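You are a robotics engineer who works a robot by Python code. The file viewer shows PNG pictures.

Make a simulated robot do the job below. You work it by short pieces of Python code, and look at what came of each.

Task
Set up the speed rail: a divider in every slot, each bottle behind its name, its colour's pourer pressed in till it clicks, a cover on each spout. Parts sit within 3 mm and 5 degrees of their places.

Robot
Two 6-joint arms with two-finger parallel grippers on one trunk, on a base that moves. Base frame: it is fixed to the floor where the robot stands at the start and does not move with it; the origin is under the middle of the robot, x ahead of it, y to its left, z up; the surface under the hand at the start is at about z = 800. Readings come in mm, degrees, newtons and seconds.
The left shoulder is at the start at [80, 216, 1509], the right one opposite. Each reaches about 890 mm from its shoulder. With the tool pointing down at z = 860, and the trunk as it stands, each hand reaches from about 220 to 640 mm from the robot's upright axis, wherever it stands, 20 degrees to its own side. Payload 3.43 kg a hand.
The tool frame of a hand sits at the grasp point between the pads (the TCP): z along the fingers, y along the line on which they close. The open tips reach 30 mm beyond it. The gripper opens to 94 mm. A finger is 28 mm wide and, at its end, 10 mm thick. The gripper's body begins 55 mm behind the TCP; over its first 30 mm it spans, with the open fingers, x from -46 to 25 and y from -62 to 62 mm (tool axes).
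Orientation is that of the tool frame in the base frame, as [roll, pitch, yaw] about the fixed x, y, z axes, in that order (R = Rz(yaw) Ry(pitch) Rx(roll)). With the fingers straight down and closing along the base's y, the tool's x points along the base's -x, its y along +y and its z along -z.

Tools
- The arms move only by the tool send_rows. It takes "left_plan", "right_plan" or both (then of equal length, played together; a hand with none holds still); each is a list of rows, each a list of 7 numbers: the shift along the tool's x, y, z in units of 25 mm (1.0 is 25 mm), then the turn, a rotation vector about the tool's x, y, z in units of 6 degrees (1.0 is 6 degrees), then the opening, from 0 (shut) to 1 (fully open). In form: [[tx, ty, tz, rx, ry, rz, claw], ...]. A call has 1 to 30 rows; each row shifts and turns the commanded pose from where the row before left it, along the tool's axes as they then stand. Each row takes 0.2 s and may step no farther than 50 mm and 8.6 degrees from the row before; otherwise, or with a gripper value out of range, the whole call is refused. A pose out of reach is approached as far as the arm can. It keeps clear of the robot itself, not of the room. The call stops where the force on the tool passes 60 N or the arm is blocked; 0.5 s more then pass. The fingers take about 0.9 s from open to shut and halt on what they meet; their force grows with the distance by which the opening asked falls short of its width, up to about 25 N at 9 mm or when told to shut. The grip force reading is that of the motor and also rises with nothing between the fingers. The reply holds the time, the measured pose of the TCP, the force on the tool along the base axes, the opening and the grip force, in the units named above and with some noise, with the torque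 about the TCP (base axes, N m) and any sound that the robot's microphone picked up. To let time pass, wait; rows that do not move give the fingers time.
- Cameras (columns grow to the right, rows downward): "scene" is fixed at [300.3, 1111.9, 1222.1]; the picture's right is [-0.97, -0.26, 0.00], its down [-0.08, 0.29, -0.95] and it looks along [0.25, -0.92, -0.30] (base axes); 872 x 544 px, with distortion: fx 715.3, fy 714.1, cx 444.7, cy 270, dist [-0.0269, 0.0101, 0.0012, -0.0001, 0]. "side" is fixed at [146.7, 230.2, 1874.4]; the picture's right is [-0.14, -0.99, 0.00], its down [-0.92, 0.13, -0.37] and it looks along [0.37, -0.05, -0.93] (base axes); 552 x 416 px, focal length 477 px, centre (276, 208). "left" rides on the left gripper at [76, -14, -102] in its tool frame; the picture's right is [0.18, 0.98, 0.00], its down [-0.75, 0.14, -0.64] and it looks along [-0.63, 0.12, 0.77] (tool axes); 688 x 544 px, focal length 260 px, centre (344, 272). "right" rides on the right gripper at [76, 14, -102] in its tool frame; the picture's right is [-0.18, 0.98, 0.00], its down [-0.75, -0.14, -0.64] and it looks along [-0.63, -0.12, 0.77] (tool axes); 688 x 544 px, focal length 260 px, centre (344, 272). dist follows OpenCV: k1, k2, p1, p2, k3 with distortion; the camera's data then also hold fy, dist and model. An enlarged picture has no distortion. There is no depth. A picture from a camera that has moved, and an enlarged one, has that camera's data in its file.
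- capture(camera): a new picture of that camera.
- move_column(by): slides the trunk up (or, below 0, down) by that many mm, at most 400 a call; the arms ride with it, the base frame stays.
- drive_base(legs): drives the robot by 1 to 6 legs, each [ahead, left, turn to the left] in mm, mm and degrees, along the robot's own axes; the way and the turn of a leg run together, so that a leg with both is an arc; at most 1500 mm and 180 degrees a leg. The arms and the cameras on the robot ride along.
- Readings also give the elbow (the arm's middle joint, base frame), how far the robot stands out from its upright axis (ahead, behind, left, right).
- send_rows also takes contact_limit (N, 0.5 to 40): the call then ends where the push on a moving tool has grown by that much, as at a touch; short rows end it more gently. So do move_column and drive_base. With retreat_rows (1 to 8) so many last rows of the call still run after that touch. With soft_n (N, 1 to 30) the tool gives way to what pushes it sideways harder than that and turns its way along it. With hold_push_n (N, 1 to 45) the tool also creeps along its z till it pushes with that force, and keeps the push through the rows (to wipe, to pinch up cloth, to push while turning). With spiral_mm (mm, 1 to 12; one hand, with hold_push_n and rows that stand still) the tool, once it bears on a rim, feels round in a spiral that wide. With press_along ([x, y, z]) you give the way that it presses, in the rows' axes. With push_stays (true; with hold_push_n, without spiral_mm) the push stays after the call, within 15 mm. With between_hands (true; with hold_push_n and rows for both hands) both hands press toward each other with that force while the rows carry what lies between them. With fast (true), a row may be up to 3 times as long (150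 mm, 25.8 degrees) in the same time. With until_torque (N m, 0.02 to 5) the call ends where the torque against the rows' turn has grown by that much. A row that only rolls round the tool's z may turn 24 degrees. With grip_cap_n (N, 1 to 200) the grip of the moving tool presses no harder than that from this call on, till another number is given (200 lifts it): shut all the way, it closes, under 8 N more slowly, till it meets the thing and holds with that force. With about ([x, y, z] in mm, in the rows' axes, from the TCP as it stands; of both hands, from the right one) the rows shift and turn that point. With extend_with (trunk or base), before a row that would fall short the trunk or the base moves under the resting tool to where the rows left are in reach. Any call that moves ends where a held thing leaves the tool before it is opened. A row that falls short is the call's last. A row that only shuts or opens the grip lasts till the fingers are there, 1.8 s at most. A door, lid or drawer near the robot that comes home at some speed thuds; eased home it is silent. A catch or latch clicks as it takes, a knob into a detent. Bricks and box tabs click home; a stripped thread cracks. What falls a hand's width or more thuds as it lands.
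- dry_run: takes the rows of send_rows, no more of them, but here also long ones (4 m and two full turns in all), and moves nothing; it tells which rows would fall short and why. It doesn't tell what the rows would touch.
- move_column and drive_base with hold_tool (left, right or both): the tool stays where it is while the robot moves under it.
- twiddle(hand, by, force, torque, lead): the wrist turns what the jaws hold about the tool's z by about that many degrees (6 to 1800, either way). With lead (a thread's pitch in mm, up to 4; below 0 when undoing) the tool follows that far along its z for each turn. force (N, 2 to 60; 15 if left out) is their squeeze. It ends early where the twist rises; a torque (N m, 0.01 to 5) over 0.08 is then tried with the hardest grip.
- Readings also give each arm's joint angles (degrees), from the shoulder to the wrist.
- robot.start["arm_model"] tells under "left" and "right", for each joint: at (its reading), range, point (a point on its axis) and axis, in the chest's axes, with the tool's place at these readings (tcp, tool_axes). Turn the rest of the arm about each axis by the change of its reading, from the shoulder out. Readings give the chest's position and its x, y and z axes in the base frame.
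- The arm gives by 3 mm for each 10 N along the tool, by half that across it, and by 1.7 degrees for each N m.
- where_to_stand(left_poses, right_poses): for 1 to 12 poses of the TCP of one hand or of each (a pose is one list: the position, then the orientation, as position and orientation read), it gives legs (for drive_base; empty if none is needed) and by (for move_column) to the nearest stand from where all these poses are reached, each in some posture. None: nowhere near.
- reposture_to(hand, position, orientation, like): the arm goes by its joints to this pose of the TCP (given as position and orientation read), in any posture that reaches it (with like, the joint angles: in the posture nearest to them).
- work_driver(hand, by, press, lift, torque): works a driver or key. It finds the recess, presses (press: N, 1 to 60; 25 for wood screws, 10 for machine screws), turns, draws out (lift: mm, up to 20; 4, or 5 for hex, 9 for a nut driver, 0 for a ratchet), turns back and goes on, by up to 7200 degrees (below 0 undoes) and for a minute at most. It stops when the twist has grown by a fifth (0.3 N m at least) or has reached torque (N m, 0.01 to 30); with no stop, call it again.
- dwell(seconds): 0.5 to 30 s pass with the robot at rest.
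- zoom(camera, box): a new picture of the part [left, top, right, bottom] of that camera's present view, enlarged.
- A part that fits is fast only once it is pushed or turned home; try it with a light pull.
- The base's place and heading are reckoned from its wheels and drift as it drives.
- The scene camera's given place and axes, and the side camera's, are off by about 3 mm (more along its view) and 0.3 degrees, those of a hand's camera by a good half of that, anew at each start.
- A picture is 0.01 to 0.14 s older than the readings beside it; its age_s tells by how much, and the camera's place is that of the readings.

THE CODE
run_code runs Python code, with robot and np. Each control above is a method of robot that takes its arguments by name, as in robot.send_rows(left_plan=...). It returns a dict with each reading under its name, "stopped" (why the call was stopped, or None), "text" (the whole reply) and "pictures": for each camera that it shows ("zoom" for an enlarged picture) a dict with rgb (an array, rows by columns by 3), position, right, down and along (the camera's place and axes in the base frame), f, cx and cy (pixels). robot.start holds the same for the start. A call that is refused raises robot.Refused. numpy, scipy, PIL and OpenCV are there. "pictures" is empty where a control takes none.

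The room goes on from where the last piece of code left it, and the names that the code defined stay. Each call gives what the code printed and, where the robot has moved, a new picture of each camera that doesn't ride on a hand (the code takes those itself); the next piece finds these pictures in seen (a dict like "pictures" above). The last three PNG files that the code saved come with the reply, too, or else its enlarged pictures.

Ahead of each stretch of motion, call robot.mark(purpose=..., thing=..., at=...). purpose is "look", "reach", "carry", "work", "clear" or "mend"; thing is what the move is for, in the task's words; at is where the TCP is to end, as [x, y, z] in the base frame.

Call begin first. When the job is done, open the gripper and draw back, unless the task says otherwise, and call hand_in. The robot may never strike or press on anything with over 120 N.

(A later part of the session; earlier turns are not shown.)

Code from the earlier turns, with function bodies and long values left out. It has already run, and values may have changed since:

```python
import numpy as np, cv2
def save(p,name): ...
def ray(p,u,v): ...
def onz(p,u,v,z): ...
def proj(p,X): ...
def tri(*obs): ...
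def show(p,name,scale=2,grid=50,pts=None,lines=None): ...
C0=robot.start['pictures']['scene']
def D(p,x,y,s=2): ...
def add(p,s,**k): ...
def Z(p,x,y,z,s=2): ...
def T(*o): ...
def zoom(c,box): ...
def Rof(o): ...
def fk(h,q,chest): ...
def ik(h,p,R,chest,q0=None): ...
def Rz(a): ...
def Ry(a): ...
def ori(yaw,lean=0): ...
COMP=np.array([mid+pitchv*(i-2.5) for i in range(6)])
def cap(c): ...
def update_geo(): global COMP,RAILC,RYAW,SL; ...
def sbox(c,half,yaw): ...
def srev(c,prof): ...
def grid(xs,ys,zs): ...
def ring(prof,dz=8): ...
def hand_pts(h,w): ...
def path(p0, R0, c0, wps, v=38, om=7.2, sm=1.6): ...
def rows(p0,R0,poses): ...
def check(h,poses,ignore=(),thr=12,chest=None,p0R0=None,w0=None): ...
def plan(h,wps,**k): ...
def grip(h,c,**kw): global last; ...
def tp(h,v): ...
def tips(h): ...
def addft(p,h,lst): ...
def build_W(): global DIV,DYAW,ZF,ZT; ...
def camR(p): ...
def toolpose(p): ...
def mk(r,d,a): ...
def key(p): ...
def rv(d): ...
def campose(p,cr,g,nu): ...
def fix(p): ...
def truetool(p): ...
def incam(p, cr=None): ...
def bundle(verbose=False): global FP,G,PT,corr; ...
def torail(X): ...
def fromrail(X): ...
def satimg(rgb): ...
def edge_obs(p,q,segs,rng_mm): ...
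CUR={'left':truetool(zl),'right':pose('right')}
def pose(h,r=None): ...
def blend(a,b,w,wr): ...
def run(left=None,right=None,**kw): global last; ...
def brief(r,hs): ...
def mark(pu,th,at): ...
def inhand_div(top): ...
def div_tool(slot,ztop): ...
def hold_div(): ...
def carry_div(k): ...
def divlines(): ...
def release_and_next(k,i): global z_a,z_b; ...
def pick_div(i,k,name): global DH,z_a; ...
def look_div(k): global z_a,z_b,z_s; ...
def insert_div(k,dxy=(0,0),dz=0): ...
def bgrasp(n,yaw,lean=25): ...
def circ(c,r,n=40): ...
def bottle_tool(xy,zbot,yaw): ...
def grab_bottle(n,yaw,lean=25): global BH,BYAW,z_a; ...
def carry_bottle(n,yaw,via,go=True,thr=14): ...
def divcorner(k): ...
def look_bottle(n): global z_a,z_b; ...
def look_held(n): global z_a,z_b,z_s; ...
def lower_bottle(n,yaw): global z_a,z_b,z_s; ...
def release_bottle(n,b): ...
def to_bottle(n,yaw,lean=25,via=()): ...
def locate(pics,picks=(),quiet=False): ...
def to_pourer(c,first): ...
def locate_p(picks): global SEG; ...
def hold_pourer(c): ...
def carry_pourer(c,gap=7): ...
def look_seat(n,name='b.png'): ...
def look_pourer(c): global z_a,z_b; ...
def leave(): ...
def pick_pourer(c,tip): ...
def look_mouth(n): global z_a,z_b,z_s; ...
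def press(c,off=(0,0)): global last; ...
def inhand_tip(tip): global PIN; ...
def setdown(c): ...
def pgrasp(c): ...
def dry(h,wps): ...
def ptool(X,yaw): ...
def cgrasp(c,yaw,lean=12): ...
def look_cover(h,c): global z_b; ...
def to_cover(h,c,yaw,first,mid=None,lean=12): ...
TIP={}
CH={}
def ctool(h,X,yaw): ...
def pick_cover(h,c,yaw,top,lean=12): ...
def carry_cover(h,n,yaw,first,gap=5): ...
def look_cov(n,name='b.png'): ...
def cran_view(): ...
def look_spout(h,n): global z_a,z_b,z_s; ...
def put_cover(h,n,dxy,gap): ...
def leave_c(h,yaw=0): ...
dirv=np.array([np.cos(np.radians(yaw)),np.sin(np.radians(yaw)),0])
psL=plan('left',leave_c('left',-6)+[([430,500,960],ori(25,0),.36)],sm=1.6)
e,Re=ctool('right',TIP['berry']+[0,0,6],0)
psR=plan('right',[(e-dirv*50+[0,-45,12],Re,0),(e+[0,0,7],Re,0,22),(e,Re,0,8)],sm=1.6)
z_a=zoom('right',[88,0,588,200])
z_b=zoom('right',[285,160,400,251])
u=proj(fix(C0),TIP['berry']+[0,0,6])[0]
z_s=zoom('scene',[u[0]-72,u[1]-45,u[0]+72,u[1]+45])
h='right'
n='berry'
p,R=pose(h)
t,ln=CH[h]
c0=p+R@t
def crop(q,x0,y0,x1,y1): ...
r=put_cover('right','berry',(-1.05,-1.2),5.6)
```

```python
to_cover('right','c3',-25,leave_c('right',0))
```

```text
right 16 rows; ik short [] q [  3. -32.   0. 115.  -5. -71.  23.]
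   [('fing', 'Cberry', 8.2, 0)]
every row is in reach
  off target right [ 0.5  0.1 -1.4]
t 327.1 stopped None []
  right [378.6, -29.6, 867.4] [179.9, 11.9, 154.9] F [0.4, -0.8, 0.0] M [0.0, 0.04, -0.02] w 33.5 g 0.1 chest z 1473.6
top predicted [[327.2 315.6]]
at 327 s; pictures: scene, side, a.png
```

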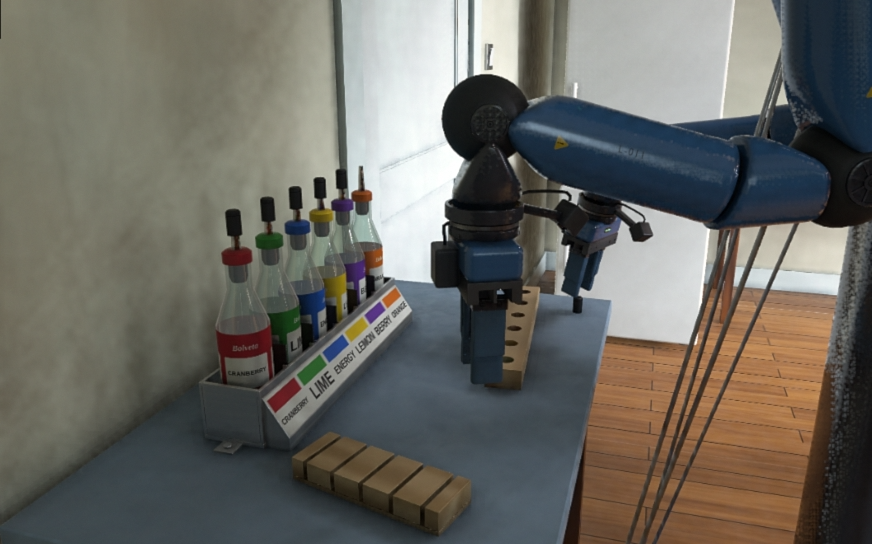

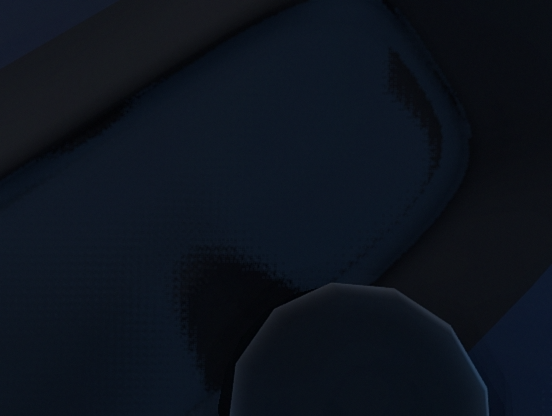

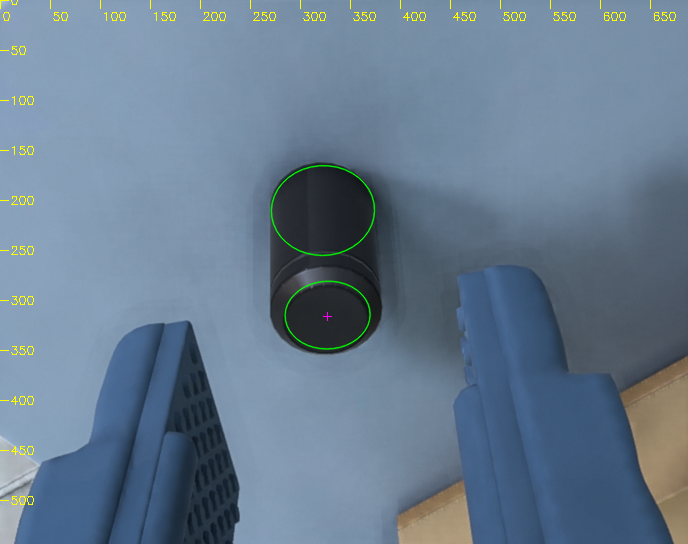

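```python
pick_cover('right','c3',-25,(326,316))
CH['right']=(CH['right'][0]+np.array([.4,0,1.4]),CH['right'][1])
p,R=pose('right')
carry_cover('right','orange',-8,[(p+[0,0,50],R,0,25),([590,65,1030],ori(-12,12),0)],gap=5.5)
```

```text
locate n 2 med res 0.08 nu [-0.67, -0.96, -0.06, -0.01, 0.01, -0.0] tool [379.3 -28.8 867.4] [-180.    12.   154.9]
  off target right [-0.4  0.4 -1. ]
t 328.2 stopped None []
  right [377.7, -29.3, 837.8] [180.0, 11.9, 154.9] F [0.1, -0.1, 0.1] M [0.01, 0.0, 0.0] w 33.5 g 0.0 chest z 1473.6
t 329.2 stopped None ['left_mean force: [0.16, 0.42, -0.1]', 'right_mean force: [0.09, -0.1, 0.17]']
  right [377.9, -29.3, 837.8] [179.9, 11.9, 154.9] F [-0.3, -0.8, 0.6] M [-0.01, 0.01, 0.01] w 14.7 g 25.6 chest z 1473.6
(array([ 3.5,  0. , 37.9]), np.float64(11.980000002436938))
right 17 rows; ik short [] q [ -15.   25.    0.   97.   -5. -111.   21.]
   [('held', 'table', 2.6, 0), ('held', 'Porange', 7.3, 16), ('fing', 'table', 8.1, 0)]
every row is in reach
  off target right [-0.4  0.4 -0.6]
t 332.9 stopped None []
  right [696.5, 112.9, 1097.2] [179.9, 12.1, 172.0] F [0.6, 0.0, -0.7] M [-0.02, 0.01, -0.02] w 14.6 g 24.7 chest z 1473.6
locate n 35 med res 0.24 nu [0.67, -1.2, 0.8, -0.06, -0.0, -0.01] tool [ 695.9  112.6 1099.4] [179.9  12.2 172. ]
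cover foot - tip [-0.9  0.2  7.2] tilt [-0.2 -0.1]
at 333 s; pictures: scene, side, a.png, b.png
```

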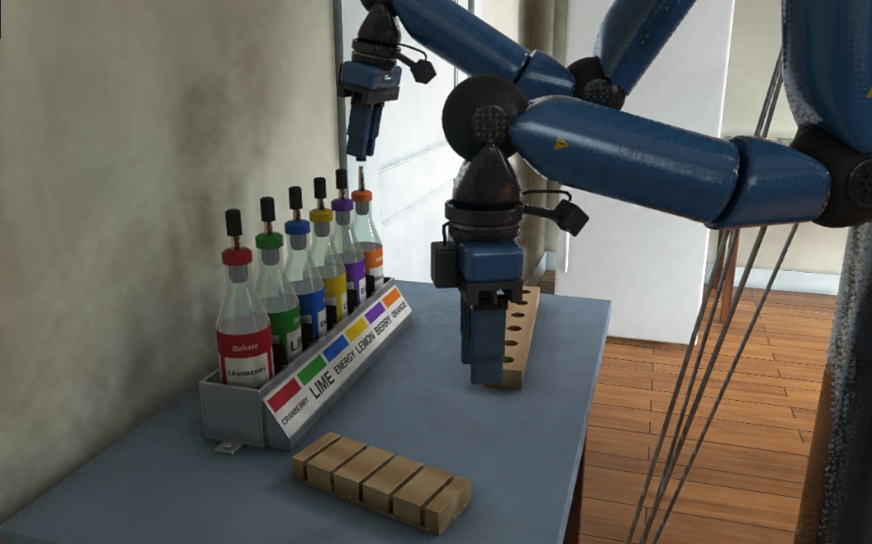

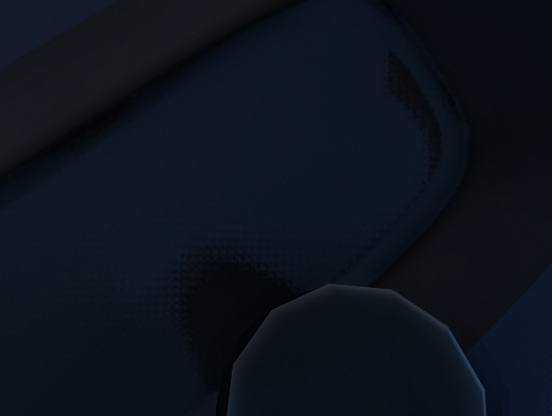

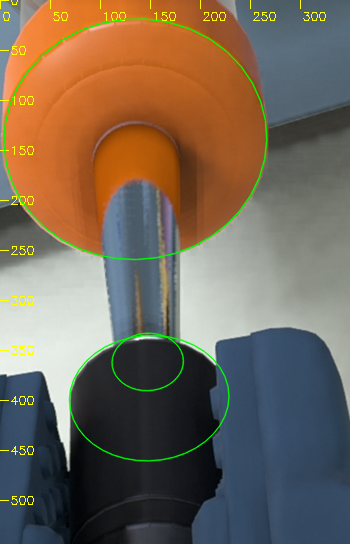

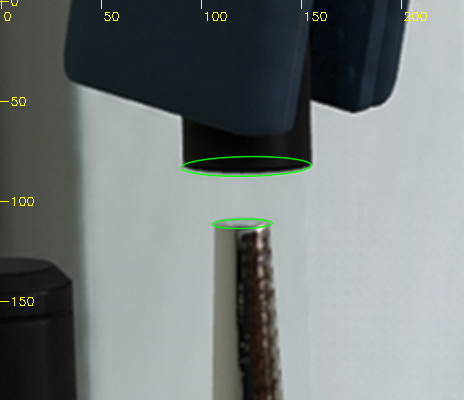

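```python
r=put_cover('right','orange',(.85,-.2),7.3);print(r)
look_cov('orange')
```

```text
off target right [ 0.5 -0.8  1.2]
t 335.6 stopped stopped in row 10 (right hand): the force on the tool changed by as much as was asked; the commanded pose now lies on the row's line, as far along as the tool got ["stopped in row 10 (right hand): the force on the tool changed by as much as was asked; the commanded pose now lies on the row's line, as far along as the tool got"]
  right [697.3, 111.6, 1068.3] [179.9, 12.1, 171.9] F [0.3, 0.3, 1.2] M [-0.01, 0.02, 0.01] w 14.6 g 25.2 chest z 1473.6
went 28.90000000000009 on by 21.60000000000009
t 336.4 stopped None ['left_mean force: [0.15, 0.02, -0.08]', 'right_mean force: [0.0, -0.09, 0.37]']
  right [697.6, 111.7, 1067.9] [179.9, 12.1, 172.0] F [0.1, 0.4, -0.1] M [-0.02, -0.03, 0.0] w 33.4 g 0.1 chest z 1473.6
True
at 336 s; pictures: scene, side, b.png
```

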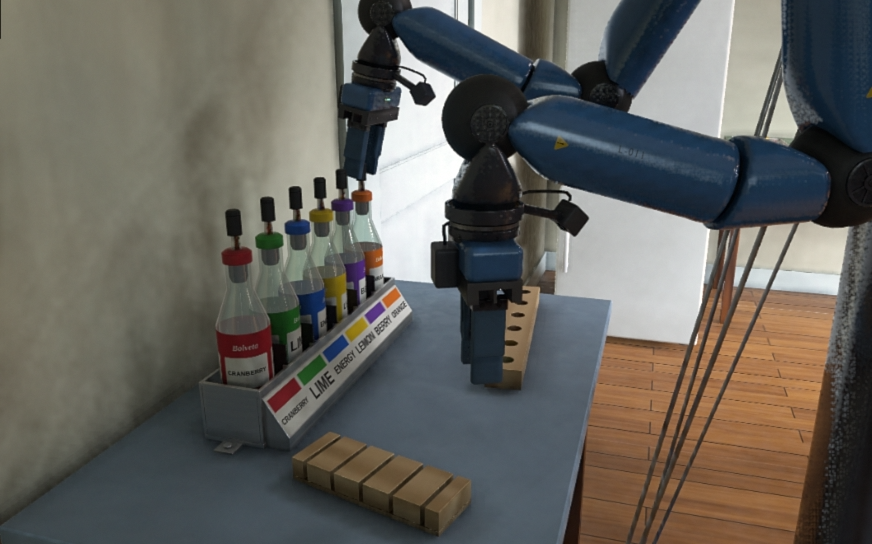

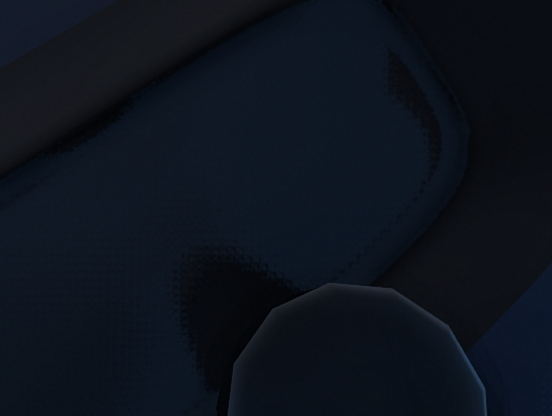

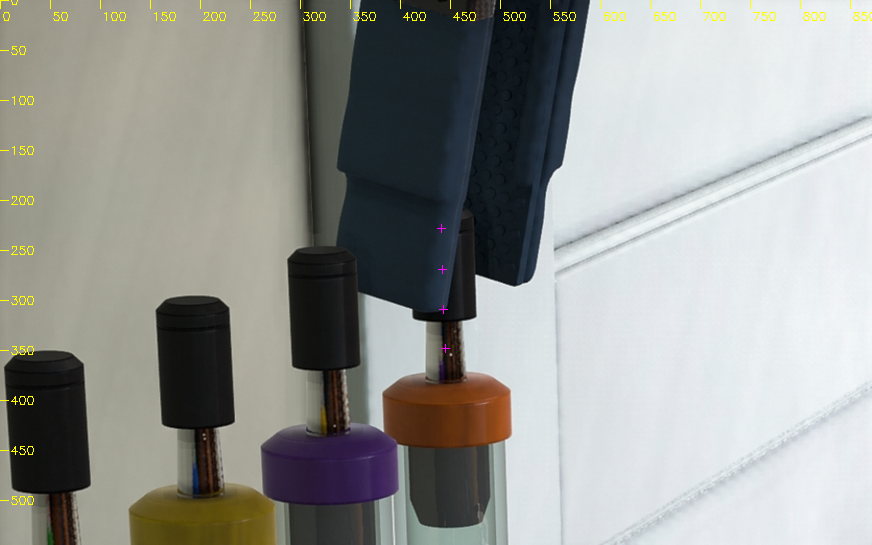

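```python
psR=plan('right',leave_c('right',-8)+[([520,70,1010],ori(-8,12),1.0)],sm=1.6)
b=check('right',psR,thr=25);d=robot.dry_run(right_plan=rows(*pose('right'),psR));print(d['text'])
for a in psR: print(a[0],a[2])
```

```text
right 8 rows; ik short [] q [ -16.   -7.    0.  122.   -5. -104.   22.]
   [('fing', 'Corange', 7.9, 0), ('fing', 'Porange', 11.6, 0)]
every row is in reach
[ 690.5  112.6 1069. ] 0.36
[ 671.2  115.2 1070.8] 0.36
[ 646.3  113.3 1067. ] 0.36
[ 616.8  103.8 1054.4] 1.0
[ 586.5   93.3 1040.5] 1.0
[ 556.3   82.7 1026.7] 1.0
[ 529.4   73.3 1014.3] 1.0
[ 520.   70. 1010.] 1.0
at 336 s; pictures: scene, side
```

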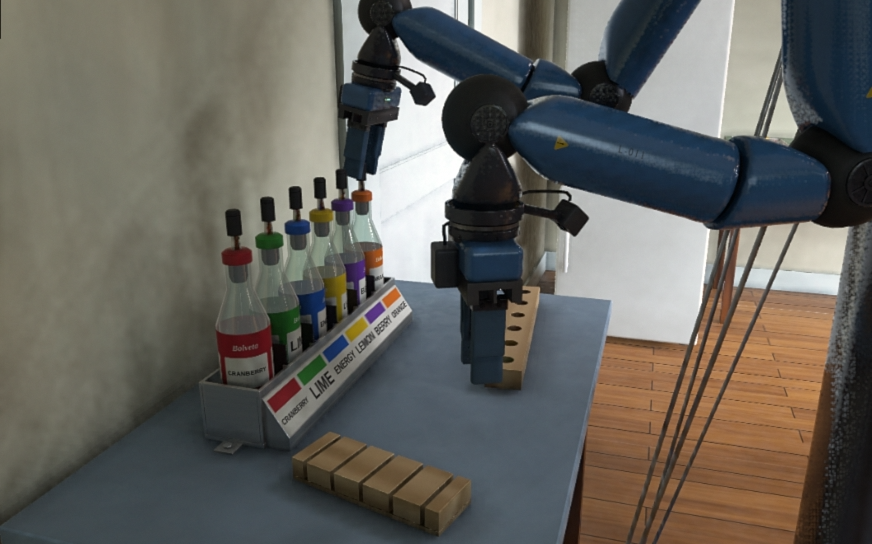

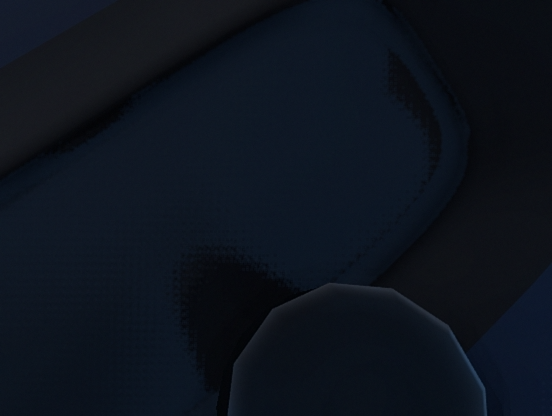

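```python
mark('clear','cover',[520,70,1010])
pL,RL=pose('left')
run(right=psR,left=[(pL,RL,1.0)])
f_s=zoom('scene',[130,150,630,462]);show(fix(f_s),'a.png',1)
f_r=cap('right');show(fix(f_r),'b.png',1)
f_l=cap('left');show(fix(f_l),'c.png',1)
```

```text
off target left [-0.1  0.2 -0.6]
  off target right [-1.6  0.1 -0.3]
t 338.4 stopped None []
  left [429.4, 500.6, 957.6] [-179.9, 0.1, -155.0] F [0.3, -0.3, 0.5] M [0.01, -0.02, 0.04] w 93.7 g 0.0 chest z 1473.7
  right [518.4, 70.1, 1009.7] [179.9, 12.2, 171.9] F [-0.3, -0.3, -0.1] M [-0.01, 0.0, 0.01] w 93.5 g 0.0 chest z 1473.7
at 338 s; pictures: scene, side, a.png, b.png, c.png
```

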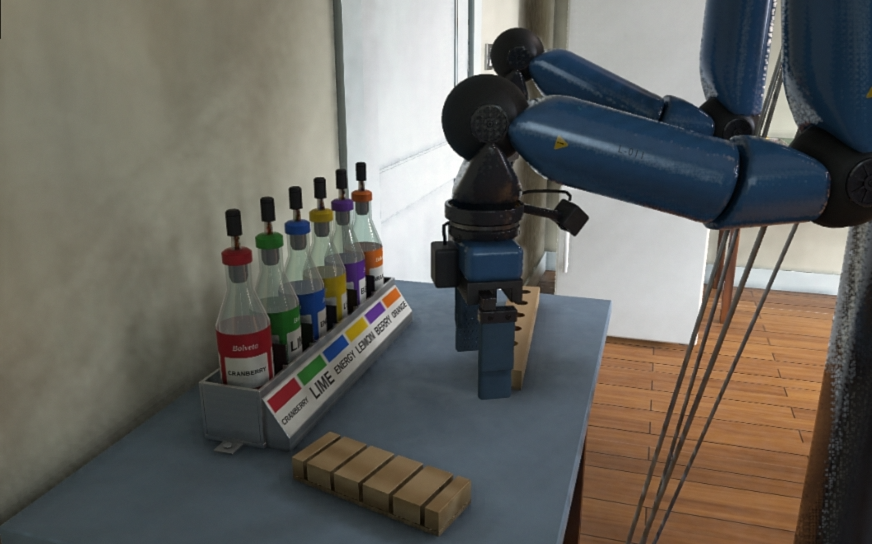

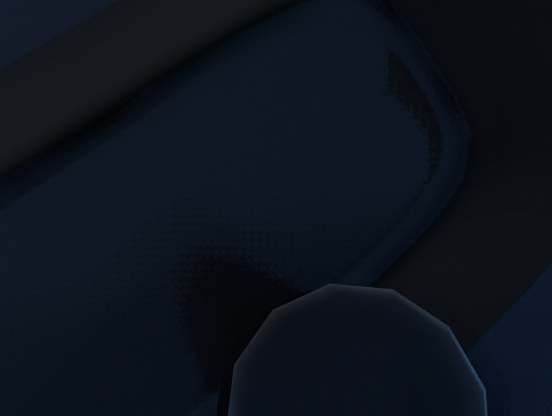

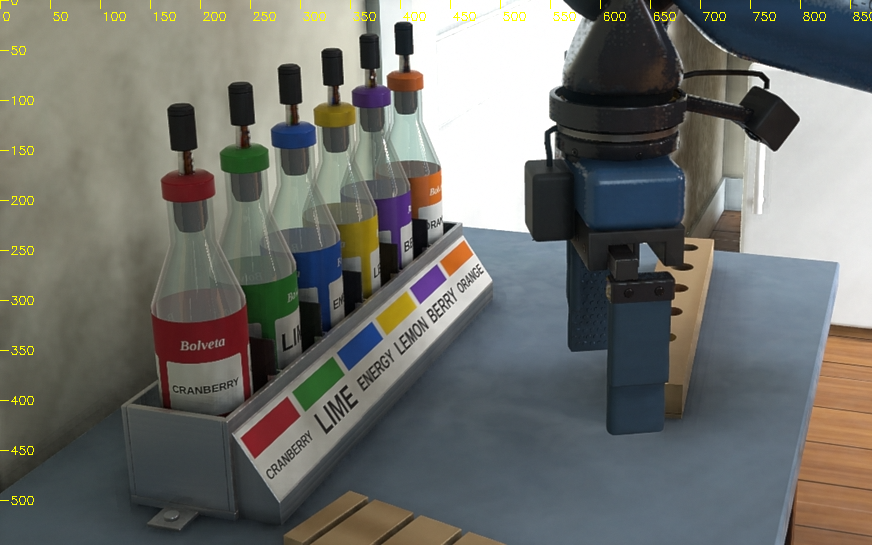

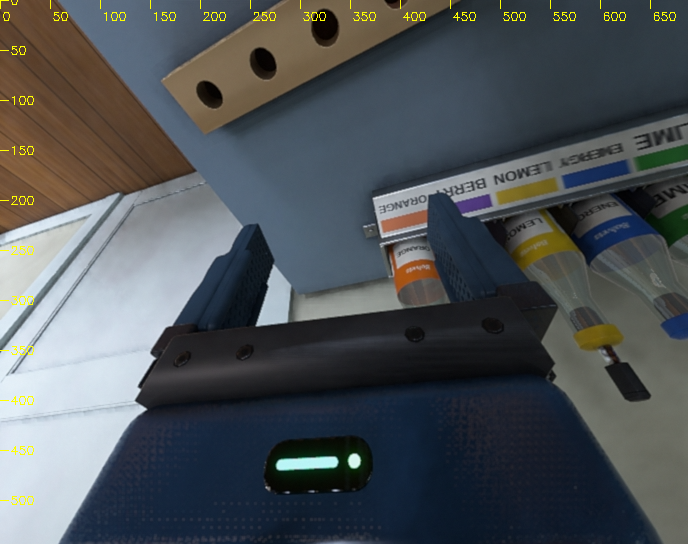

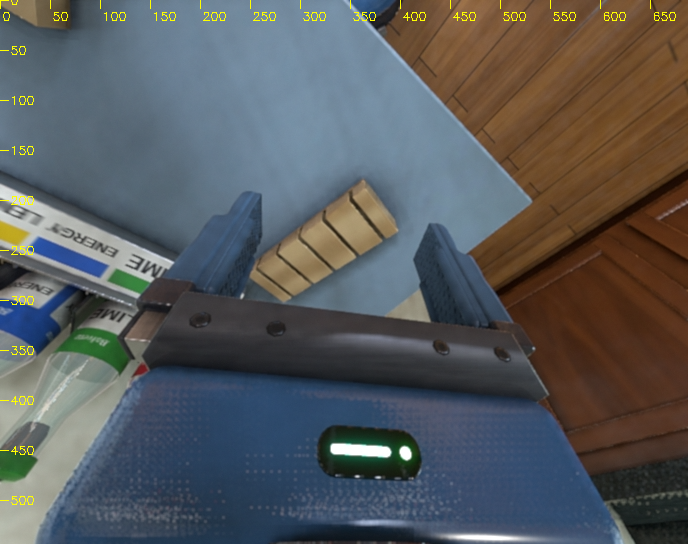

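```python
order=['cran','lime','energy','lemon','berry','orange']
for k,n in enumerate(order): print(n,COMP[k],TIP[n],np.round(TIP[n][:2]-np.array(COMP[k])[:2],1))
L=[]
for k,n in enumerate(order):
    c=np.array(COMP[k])[:2]
    L+=[circ([*c,1053-22],8),circ([*c,1002],15.7)]
g1=zoom('scene',[205,180,335,275]);show(fix(g1),'a.png',1,lines=L)
g2=zoom('scene',[275,150,405,232]);show(fix(g2),'b.png',1,lines=L)
g3=zoom('scene',[220,255,420,400]);show(fix(g3),'c.png',1)
```

```text
cran [711.2 451.9 869.6] [ 711.2  451.9 1052.7] [0. 0.]
lime [709.5 384.  869.6] [ 708.6  383.8 1052.9] [-0.9 -0.2]
energy [707.8 316.1 869.6] [ 706.2  316.2 1052.4] [-1.6  0.1]
lemon [706.2 248.1 869.6] [ 704.8  249.1 1052.8] [-1.4  1. ]
berry [704.5 180.2 869.6] [ 704.2  179.3 1053. ] [-0.3 -0.9]
orange [702.8 112.3 869.6] [ 701.3  111.9 1053. ] [-1.6 -0.4]
at 338 s; pictures: a.png, b.png, c.png
```

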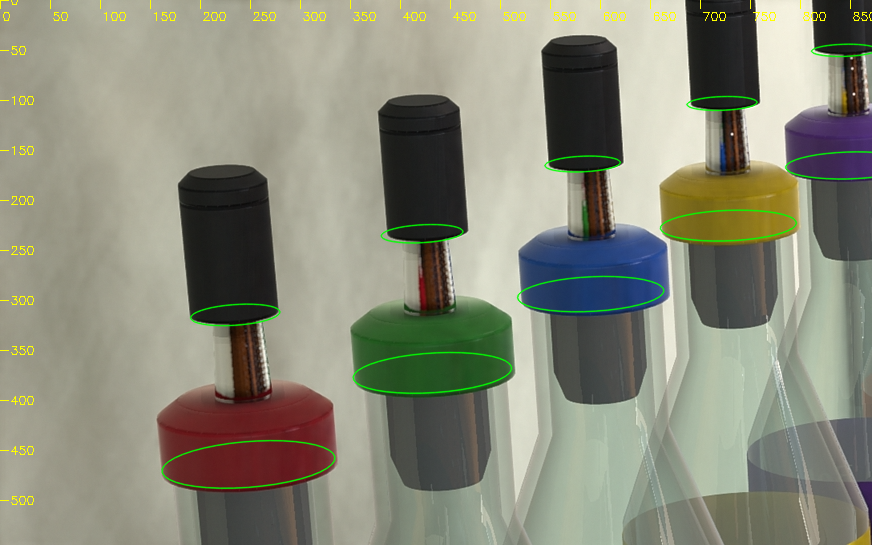

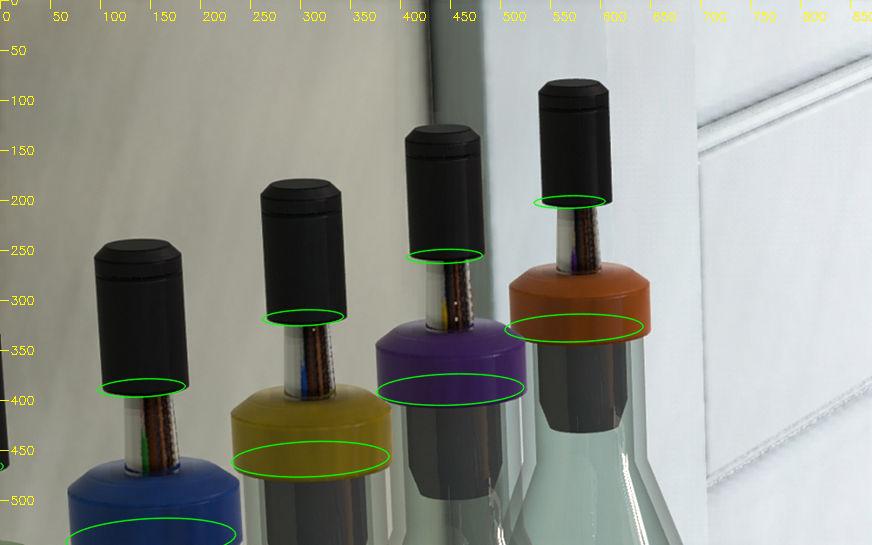

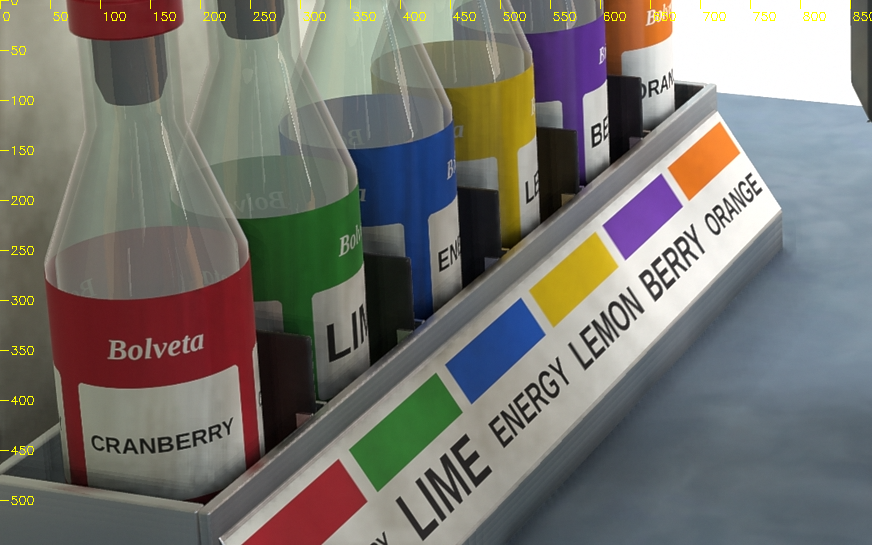

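Request:
hand_in()

```text
Handed in.
```

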